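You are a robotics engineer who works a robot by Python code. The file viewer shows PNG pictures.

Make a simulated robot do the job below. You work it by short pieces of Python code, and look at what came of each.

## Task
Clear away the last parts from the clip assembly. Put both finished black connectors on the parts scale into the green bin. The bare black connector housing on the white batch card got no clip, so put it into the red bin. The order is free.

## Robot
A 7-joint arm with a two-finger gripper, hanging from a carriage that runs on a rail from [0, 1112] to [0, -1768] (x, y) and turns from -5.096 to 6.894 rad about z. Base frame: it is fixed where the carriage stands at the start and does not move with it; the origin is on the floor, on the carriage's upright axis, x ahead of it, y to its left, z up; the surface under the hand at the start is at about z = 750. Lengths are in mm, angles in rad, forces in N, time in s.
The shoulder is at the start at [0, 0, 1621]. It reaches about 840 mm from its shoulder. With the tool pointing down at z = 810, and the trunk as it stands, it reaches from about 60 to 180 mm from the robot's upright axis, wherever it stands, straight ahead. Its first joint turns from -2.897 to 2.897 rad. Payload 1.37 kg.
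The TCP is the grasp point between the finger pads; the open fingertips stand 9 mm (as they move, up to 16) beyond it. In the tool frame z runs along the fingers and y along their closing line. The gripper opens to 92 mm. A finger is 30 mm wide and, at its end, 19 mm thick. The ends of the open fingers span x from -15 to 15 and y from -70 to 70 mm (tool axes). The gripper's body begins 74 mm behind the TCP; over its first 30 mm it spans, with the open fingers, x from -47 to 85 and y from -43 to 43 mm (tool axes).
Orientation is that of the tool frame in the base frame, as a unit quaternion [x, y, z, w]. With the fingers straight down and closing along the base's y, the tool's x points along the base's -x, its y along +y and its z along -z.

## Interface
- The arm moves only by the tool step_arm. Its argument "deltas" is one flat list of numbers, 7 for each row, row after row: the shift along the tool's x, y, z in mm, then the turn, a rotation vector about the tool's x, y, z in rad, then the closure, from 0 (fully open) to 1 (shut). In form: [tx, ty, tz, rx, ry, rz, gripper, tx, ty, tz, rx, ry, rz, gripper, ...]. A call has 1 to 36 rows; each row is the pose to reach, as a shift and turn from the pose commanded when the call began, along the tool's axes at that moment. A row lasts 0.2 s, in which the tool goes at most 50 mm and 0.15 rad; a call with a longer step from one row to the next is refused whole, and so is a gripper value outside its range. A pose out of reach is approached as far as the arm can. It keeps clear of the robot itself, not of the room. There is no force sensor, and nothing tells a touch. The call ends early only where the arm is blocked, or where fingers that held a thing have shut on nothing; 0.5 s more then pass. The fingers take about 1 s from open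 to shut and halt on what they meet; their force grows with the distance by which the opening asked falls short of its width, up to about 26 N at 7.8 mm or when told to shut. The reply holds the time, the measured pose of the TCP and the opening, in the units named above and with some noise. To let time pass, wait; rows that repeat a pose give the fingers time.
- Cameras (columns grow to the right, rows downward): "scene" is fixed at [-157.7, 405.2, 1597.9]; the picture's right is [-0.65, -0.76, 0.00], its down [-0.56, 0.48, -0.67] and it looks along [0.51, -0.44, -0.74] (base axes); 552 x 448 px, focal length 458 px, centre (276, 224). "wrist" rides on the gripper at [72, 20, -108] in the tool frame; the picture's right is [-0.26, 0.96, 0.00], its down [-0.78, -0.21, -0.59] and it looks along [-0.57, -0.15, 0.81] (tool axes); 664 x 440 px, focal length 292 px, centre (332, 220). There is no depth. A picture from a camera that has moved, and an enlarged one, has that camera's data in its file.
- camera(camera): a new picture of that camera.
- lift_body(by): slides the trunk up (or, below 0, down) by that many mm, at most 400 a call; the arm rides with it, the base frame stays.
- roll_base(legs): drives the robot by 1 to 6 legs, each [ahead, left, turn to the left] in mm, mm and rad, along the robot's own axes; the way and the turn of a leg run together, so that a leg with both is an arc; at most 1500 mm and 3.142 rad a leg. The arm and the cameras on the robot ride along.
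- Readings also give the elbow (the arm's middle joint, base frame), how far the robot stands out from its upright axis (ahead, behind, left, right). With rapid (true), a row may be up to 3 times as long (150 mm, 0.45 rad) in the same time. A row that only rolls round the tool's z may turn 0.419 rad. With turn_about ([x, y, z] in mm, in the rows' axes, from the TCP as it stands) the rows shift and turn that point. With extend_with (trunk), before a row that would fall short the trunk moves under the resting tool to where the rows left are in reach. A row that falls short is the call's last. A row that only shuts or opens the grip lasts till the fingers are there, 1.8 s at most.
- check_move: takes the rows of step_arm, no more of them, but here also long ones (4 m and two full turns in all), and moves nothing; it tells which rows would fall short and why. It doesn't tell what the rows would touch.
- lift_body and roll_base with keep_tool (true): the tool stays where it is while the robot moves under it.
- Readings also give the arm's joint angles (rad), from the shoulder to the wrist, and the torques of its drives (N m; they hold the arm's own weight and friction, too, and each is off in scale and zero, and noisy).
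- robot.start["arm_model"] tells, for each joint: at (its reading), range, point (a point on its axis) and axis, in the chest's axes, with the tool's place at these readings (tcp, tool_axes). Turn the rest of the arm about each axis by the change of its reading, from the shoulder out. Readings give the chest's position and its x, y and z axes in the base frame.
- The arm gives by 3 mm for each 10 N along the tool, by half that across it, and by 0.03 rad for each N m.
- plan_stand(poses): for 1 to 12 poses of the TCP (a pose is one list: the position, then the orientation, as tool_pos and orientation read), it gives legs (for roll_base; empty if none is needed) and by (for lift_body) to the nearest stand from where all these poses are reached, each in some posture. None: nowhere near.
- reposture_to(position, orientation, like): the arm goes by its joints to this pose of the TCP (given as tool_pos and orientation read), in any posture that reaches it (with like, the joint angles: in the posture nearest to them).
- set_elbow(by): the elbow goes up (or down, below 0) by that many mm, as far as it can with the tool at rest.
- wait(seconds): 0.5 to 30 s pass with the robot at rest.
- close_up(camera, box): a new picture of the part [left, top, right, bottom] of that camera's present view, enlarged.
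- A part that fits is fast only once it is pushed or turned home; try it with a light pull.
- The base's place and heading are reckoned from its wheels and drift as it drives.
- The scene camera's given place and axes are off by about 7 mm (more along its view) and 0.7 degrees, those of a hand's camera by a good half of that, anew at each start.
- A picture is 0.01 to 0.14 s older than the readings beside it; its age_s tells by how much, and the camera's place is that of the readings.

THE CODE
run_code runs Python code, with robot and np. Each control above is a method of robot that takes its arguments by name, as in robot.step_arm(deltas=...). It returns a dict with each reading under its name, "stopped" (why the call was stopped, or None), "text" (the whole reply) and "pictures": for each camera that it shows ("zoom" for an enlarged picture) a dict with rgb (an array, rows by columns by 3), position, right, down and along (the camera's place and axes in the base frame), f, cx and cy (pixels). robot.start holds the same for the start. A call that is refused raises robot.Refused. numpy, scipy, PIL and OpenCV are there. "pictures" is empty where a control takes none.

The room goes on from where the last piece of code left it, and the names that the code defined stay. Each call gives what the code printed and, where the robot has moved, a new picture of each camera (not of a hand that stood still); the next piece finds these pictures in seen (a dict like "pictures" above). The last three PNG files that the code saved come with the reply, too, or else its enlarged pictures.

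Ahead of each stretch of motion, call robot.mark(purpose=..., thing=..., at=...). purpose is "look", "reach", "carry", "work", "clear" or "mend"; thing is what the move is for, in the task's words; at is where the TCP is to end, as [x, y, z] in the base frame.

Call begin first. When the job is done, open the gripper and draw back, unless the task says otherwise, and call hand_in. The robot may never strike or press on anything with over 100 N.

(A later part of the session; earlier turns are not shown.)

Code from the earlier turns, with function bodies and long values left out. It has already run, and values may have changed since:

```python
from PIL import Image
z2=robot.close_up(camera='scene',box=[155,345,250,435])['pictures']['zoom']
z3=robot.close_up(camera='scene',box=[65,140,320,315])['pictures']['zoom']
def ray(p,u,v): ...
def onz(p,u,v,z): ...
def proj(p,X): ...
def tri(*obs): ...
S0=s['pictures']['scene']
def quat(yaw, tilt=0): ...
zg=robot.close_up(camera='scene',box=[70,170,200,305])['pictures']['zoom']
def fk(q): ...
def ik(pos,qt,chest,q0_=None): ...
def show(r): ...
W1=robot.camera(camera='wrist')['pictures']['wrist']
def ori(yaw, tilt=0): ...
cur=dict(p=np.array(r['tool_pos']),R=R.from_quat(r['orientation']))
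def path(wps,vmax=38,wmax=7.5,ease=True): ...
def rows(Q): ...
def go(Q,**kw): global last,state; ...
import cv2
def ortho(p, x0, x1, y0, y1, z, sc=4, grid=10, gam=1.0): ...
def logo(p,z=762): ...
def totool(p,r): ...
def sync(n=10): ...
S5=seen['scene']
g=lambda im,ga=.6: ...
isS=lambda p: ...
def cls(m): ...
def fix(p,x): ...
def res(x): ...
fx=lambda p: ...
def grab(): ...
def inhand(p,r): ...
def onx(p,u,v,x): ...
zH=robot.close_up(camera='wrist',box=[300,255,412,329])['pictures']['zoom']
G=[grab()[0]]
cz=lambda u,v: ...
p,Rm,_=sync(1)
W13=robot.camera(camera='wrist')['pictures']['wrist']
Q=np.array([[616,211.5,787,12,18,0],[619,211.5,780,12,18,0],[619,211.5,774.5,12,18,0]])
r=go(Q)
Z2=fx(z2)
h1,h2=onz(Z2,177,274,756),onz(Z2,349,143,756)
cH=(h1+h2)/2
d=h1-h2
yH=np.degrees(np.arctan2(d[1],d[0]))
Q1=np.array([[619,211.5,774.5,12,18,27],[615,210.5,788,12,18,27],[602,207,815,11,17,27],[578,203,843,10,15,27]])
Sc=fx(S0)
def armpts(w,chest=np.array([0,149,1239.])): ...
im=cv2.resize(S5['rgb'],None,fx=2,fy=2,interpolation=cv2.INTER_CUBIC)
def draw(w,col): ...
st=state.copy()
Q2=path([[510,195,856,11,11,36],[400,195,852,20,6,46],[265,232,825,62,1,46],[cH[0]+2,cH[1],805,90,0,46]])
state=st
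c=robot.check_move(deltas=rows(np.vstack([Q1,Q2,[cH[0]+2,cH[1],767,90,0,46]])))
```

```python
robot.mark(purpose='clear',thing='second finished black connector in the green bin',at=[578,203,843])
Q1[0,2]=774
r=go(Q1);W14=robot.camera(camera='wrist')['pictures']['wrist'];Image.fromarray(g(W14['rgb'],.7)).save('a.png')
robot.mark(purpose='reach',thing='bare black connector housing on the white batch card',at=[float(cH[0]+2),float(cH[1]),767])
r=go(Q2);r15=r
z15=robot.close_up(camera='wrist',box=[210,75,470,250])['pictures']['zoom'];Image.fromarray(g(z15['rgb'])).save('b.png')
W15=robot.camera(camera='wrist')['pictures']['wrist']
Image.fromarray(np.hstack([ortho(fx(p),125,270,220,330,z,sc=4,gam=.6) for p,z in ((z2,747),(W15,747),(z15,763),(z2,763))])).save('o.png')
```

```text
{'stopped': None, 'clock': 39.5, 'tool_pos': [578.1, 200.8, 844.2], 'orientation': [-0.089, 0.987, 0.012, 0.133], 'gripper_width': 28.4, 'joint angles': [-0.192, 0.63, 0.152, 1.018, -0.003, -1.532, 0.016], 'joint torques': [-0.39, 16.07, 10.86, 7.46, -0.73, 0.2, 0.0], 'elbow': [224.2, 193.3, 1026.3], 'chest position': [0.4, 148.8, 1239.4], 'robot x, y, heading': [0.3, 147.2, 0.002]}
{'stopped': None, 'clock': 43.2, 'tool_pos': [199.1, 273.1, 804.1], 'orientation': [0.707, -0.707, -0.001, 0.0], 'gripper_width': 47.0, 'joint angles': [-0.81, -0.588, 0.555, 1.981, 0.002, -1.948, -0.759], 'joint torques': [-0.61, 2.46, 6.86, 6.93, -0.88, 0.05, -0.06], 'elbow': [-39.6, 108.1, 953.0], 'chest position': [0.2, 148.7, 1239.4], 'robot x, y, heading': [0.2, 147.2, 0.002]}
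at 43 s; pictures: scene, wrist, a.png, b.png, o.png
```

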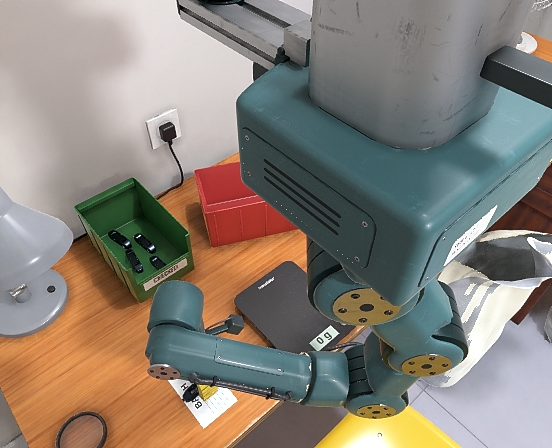

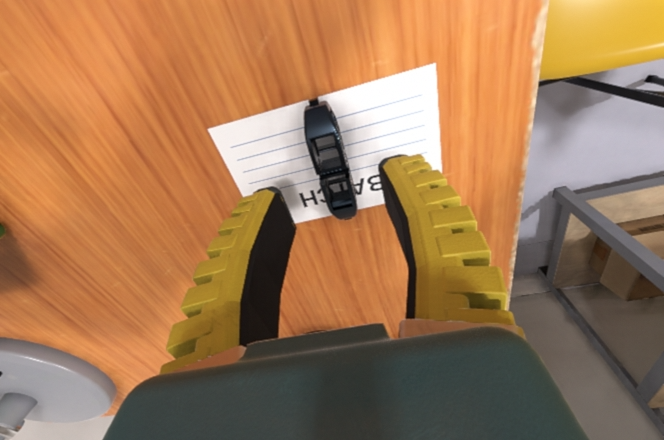

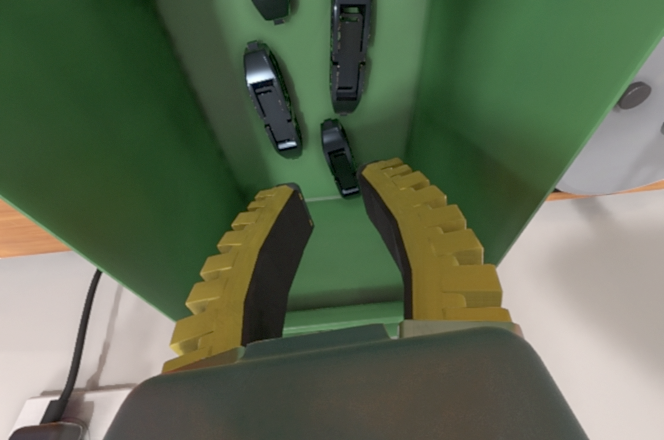

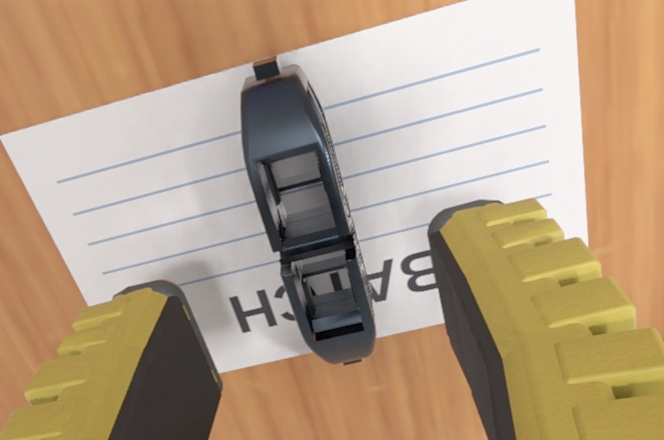

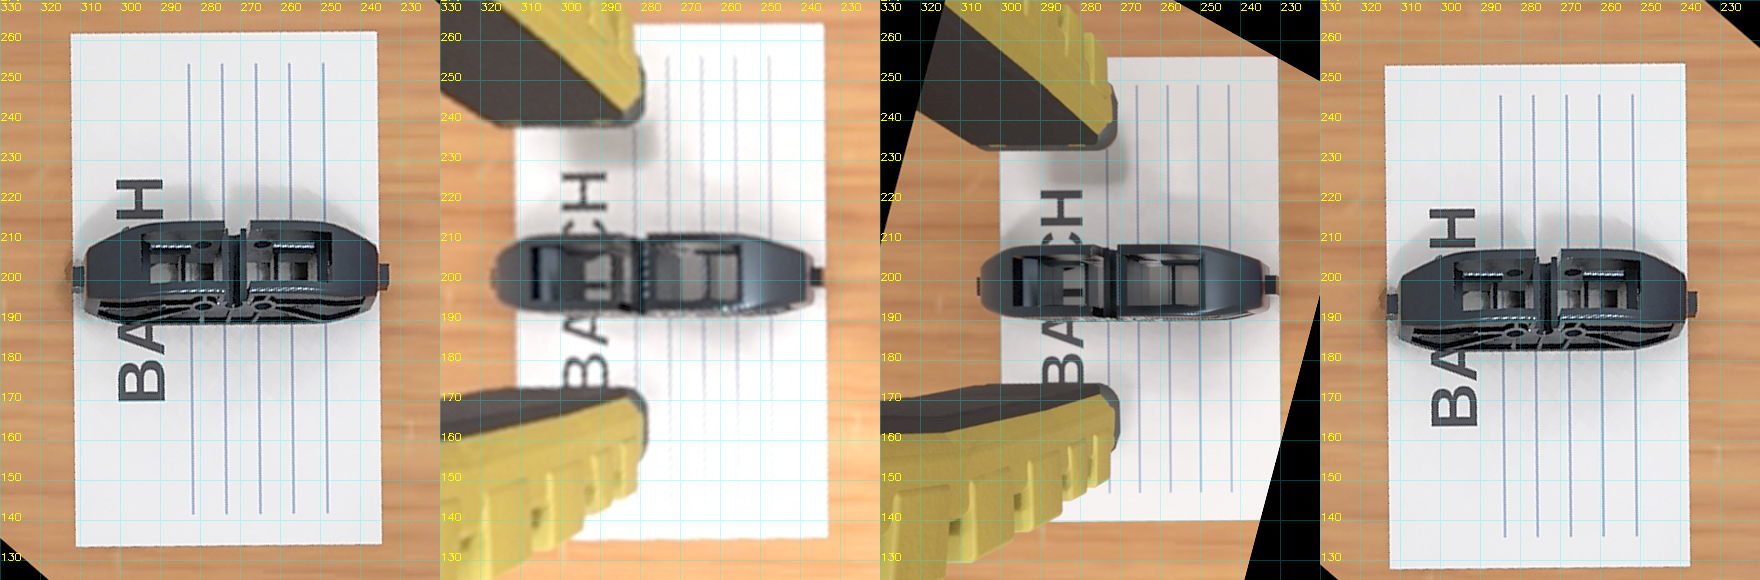

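```python
Z15=fx(z15);w=np.array([onz(Z15,u,v,764) for u,v in [(255,161),(320,145),(363,333),(314,341)]]);d=w[2]+w[3]-w[0]-w[1];c3=w.mean(0);print(c3,np.linalg.norm(d)/2,np.degrees(np.arctan2(d[1],d[0])))
p,_,_=sync(1);pe=np.mean([p,r15['tool_pos'],cur['p']],0);print(p,pe)
gH=np.array([c3[0]+2,c3[1],767.5])+(pe-p)*[1,1,0];cur['p']=pe;state[:3]=pe;print(gH)
assert np.linalg.norm(gH-[201,273,767.5])<4
r=go(np.vstack([path([[*gH,90,0,46]],vmax=20),[*gH,90,0,0]]));r16=r
G=[grab()[0]];Image.fromarray(g(G[0]['rgb'])).save('g.png')
rim=np.array([onz(fx(z3),u,v,871) for u,v in [(281,100),(484,63),(521,147),(305,194)]]);print(rim,rim.mean(0))
rim1=np.array([onz(fx(W1),u,v,871) for u,v in [(402,263),(252,242),(257,152),(434,183)]]);print(rim1,rim1.mean(0))
d=rim[0]+rim[3]-rim[1]-rim[2];print(np.degrees(np.arctan2(d[1],d[0])))
```

```text
[199.7 272.7 764. ] 47.43242614266438 89.28990027732974
[201.7 272.9 803.2] [200.  273.3 804.1]
[200.  273.1 767.5]
{'stopped': None, 'clock': 45.1, 'tool_pos': [200.3, 272.4, 769.4], 'orientation': [0.708, -0.706, 0.0, 0.001], 'gripper_width': 8.4, 'joint angles': [-0.81, -0.581, 0.497, 1.902, 0.0, -1.817, -0.759], 'joint torques': [-0.28, 1.62, 5.83, 6.27, -0.62, 0.26, 0.0], 'elbow': [-43.3, 101.3, 952.2], 'chest position': [0.2, 148.8, 1243.3], 'robot x, y, heading': [0.2, 147.2, 0.002]}
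[[ 594.7    0.1  871. ]
 [ 495.4 -211.5  871. ]
 [ 366.6 -148.6  871. ]
 [ 459.4   62.1  871. ]] [479.  -74.5 871. ]
[[ 593.6    4.7  871. ]
 [ 492.5 -208.7  871. ]
 [ 361.2 -143.8  871. ]
 [ 459.3   62.   871. ]] [476.7 -71.4 871. ]
65.54047106049698
at 45 s; pictures: scene, wrist, g.png
```

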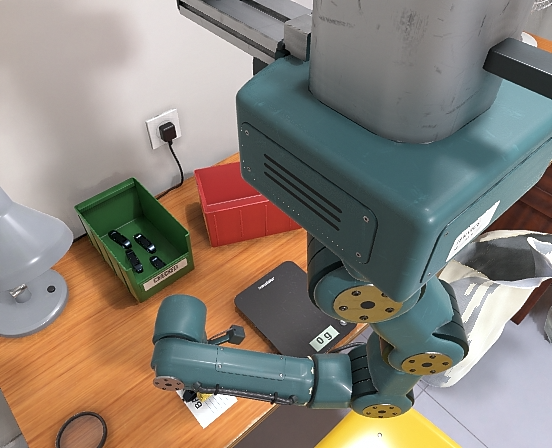

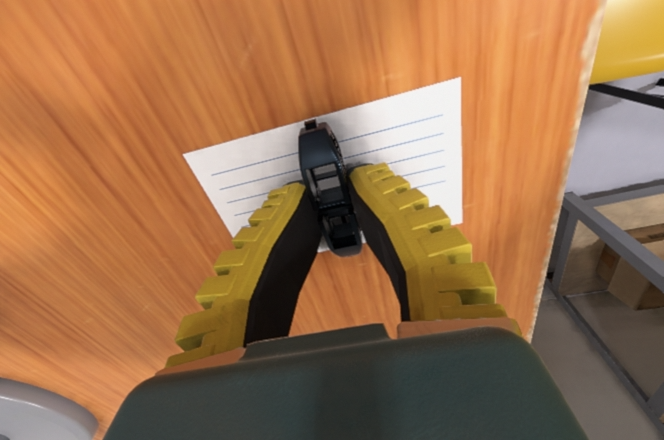

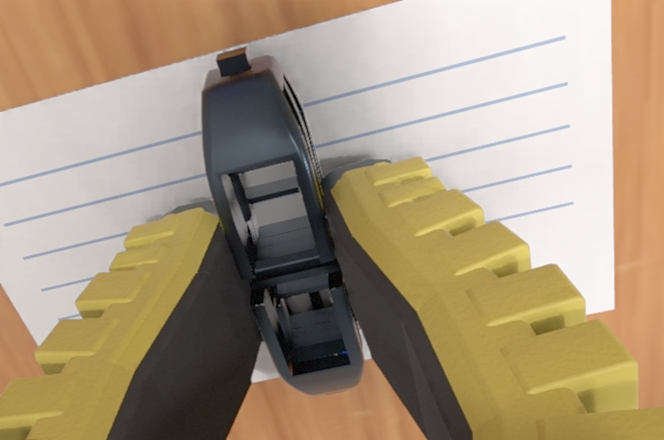

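```python
Q=path([[state[0]+3,state[1]-3,800,90,0,0],[325,120,888,78,0,0],[400,30,908,70,0,0],[470,-41,906,66,0,0],[486,-55,885,65.5,0,0]],vmax=34)
print(Q)
c=robot.check_move(deltas=rows(np.vstack([Q,[486,-55,830,65.5,0,0],[486,-55,772,65.5,0,0],[486,-55,915,65.5,0,0]])));print(c['text'])
assert c['text'].startswith('every')
robot.mark(purpose='carry',thing='bare black connector housing, into the red bin',at=[486,-55,773])
r=go(Q);r17=r
W17=robot.camera(camera='wrist')['pictures']['wrist']
G.append(grab()[0])
Image.fromarray(np.hstack([g(z['rgb']) for z in G[-2:]])).save('g.png')
```

```text
[[200.9 272.2 784.3  90.    0.    0. ]
 [208.7 263.6 815.4  89.7   0.    0. ]
 [225.4 243.3 836.2  88.2   0.    0. ]
 [244.5 219.6 850.8  86.4   0.    0. ]
 [264.4 194.9 862.3  84.3   0.    0. ]
 [284.7 169.6 871.9  82.2   0.    0. ]
 [305.2 144.2 880.4  80.1   0.    0. ]
 [326.  118.8 888.4  77.9   0.    0. ]
 [346.6  93.4 896.3  75.6   0.    0. ]
 [367.5  67.8 903.2  73.1   0.    0. ]
 [389.1  42.2 907.4  70.9   0.    0. ]
 [411.8  17.2 908.   69.2   0.    0. ]
 [435.2  -7.1 907.6  67.7   0.    0. ]
 [459.2 -30.8 906.7  66.4   0.    0. ]
 [480.7 -50.5 894.6  65.6   0.    0. ]
 [486.  -55.  885.   65.5   0.    0. ]]
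every row is in reach
{'stopped': None, 'clock': 48.8, 'tool_pos': [483.6, -54.2, 884.7], 'orientation': [-0.543, 0.84, -0.002, 0.0], 'gripper_width': 7.0, 'joint angles': [0.284, 0.464, 0.789, 0.504, -0.003, -1.756, -1.429], 'joint torques': [-0.83, 15.63, 12.27, 7.59, -0.88, 0.09, 0.05], 'elbow': [219.4, 84.0, 1089.5], 'chest position': [0.4, 148.9, 1243.2], 'robot x, y, heading': [0.3, 147.2, 0.002]}
at 49 s; pictures: scene, wrist, g.png
```

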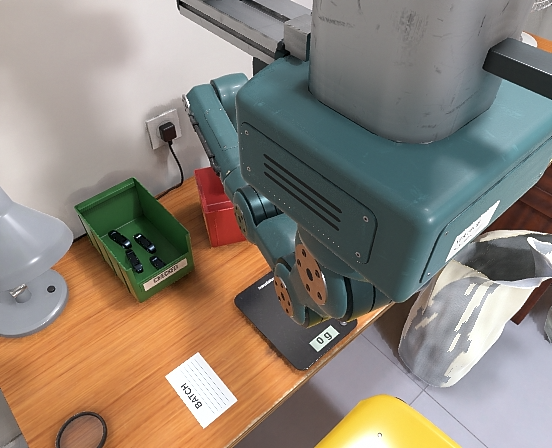

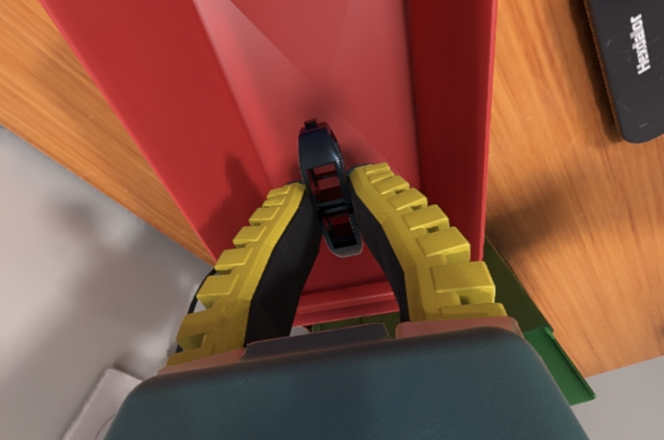

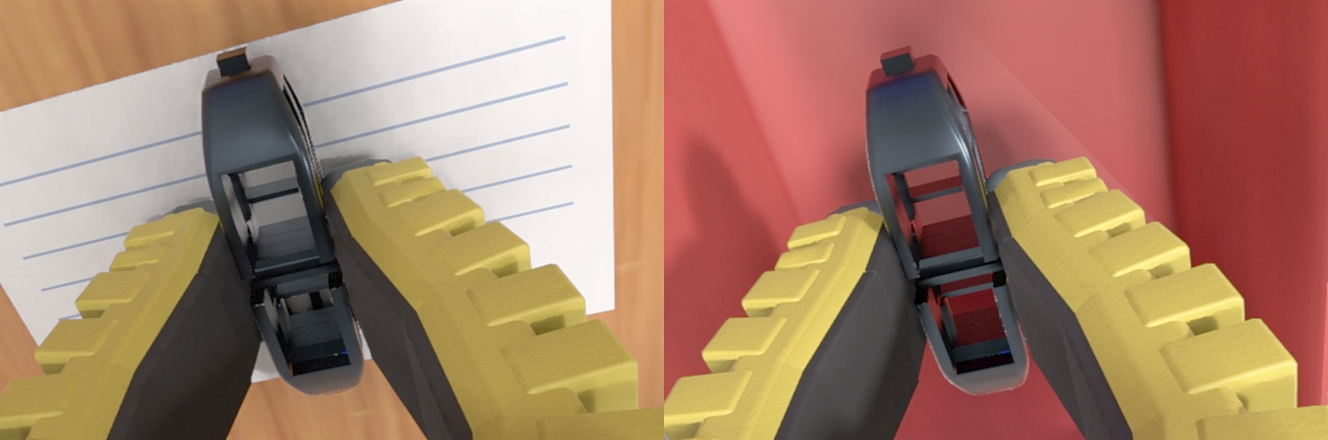

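```python
T=inhand(W17,r17);e=np.array([onz(T,u,v,13.5) for u,v in [(42,0),(213,266),(497,0),(484,260),(345,318)]]);print(e)
assert np.all(abs(e[:4,1])>62) and e[4,0]<-70
r=go(path([[486,-55,772.5,65.5,0,0]],vmax=28))
G.append(grab()[0])
Image.fromarray(np.hstack([g(z['rgb']) for z in G[-2:]])).save('g.png')
```

```text
[[101.8 -72.8  13.5]
 [-26.5 -78.4  13.5]
 [ 62.8  75.1  13.5]
 [-61.8  76.   13.5]
 [-95.4 -14.6  13.5]]
{'stopped': None, 'clock': 50.4, 'tool_pos': [487.3, -56.0, 772.9], 'orientation': [-0.543, 0.84, -0.002, 0.0], 'gripper_width': 7.0, 'joint angles': [0.286, 0.59, 0.473, 0.375, -0.003, -1.435, -1.431], 'joint torques': [-1.2, 14.97, 10.86, 6.72, -0.81, -0.09, 0.06], 'elbow': [230.4, 84.9, 1069.1], 'chest position': [0.4, 148.9, 1243.2], 'robot x, y, heading': [0.2, 147.2, 0.002]}
at 50 s; pictures: scene, wrist, g.png
```

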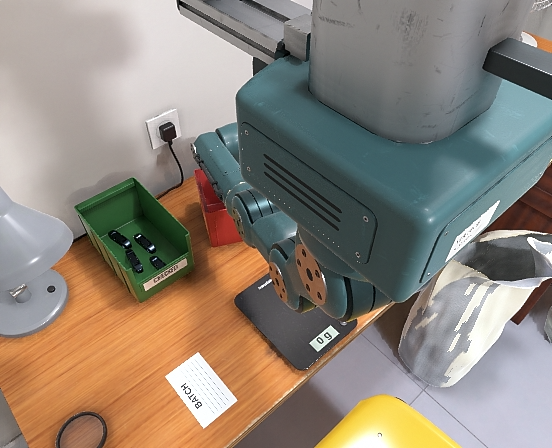

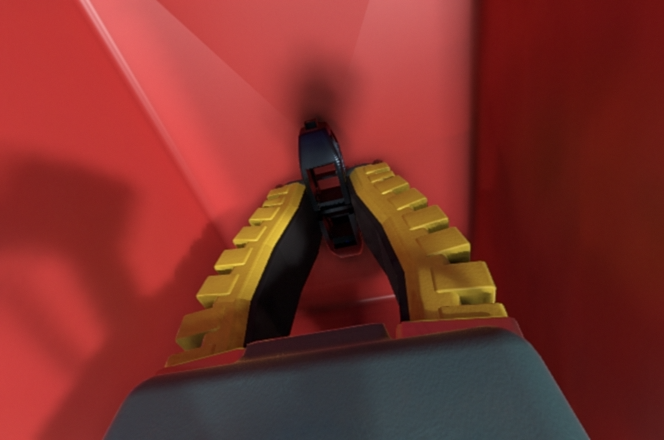

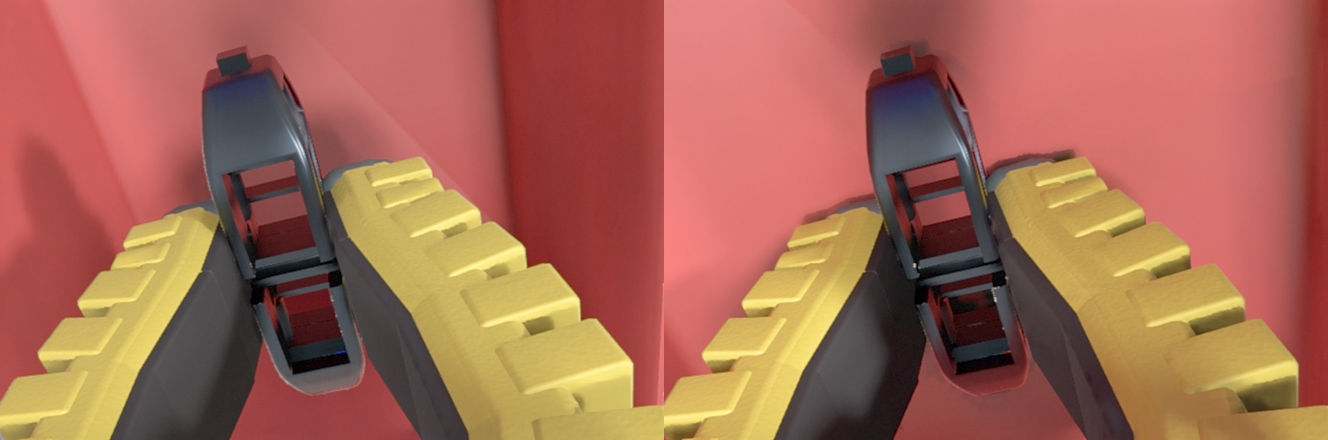

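```python
Q=np.array([[486,-55,z,65.5,0,o] for z,o in [(772,34),(787,34),(820,34),(855,36),(890,45),(922,75),(945,92),(955,92)]])
c=robot.check_move(deltas=rows(Q));print(c['text']);assert c['text'].startswith('every')
robot.mark(purpose='clear',thing='bare black connector housing in the red bin',at=[486,-55,955])
r=go(Q)
e1=robot.close_up(camera='wrist',box=[230,30,440,170])['pictures']['zoom']
e2=robot.close_up(camera='scene',box=[70,170,200,305])['pictures']['zoom']
e3=robot.close_up(camera='scene',box=[150,250,370,440])['pictures']['zoom']
Image.fromarray(g(e1['rgb'],.8)).save('a.png');Image.fromarray(np.hstack([g(zg['rgb'],.75),g(e2['rgb'],.75)])).save('b.png');Image.fromarray(e3['rgb']).save('c.png')
```

```text
every row is in reach
{'stopped': None, 'clock': 52.7, 'tool_pos': [484.4, -53.9, 955.3], 'orientation': [-0.542, 0.84, 0.002, 0.001], 'gripper_width': 92.4, 'joint angles': [0.286, 0.52, 0.864, 0.529, 0.003, -1.913, -1.429], 'joint torques': [-0.47, 16.49, 11.43, 6.86, -0.8, 0.02, -0.01], 'elbow': [226.8, 83.2, 1110.5], 'chest position': [0.4, 148.9, 1243.2], 'robot x, y, heading': [0.2, 147.2, 0.002]}
at 53 s; pictures: scene, wrist, a.png, b.png, c.png
```

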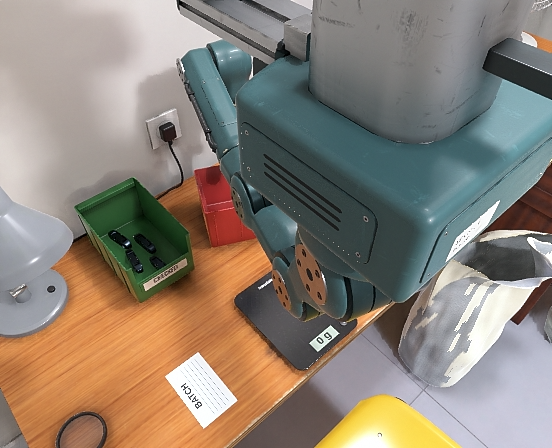

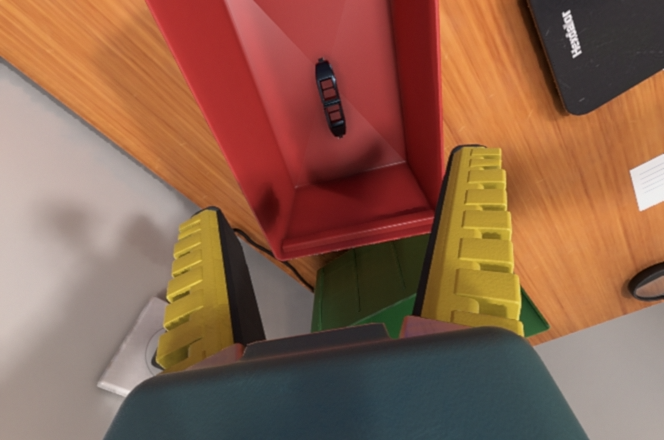

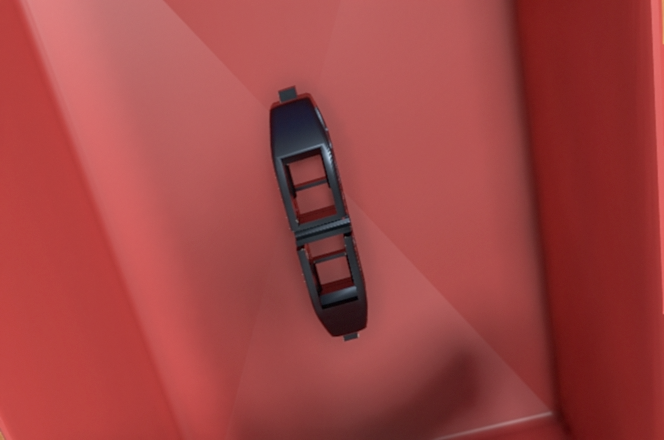

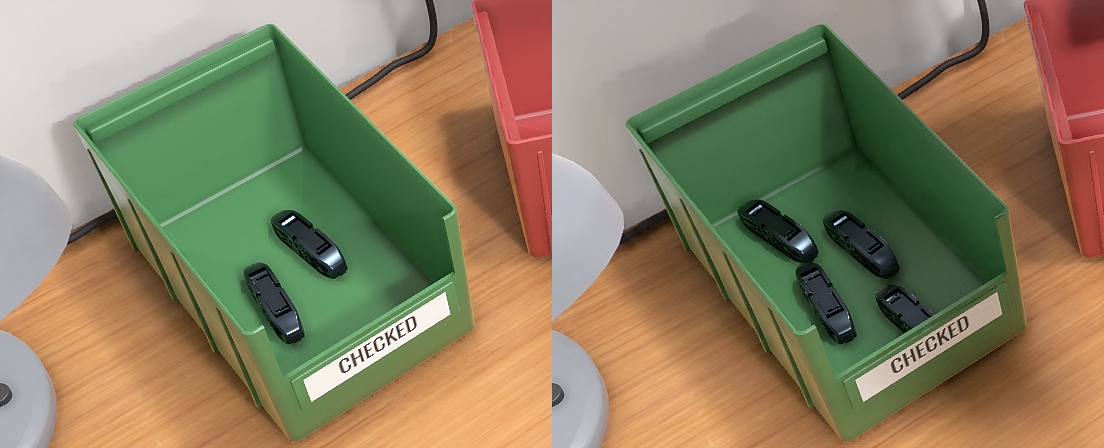

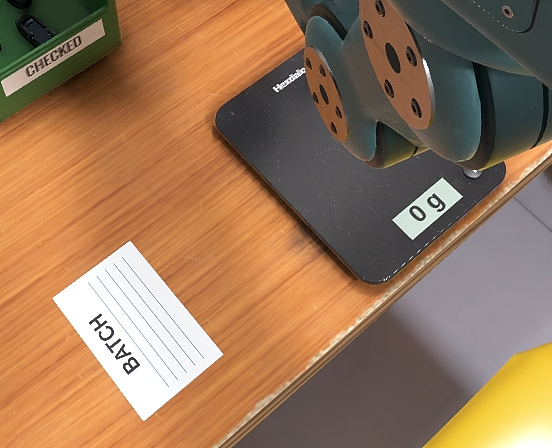

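Request:
hand_in()

```text
Handed in.
```

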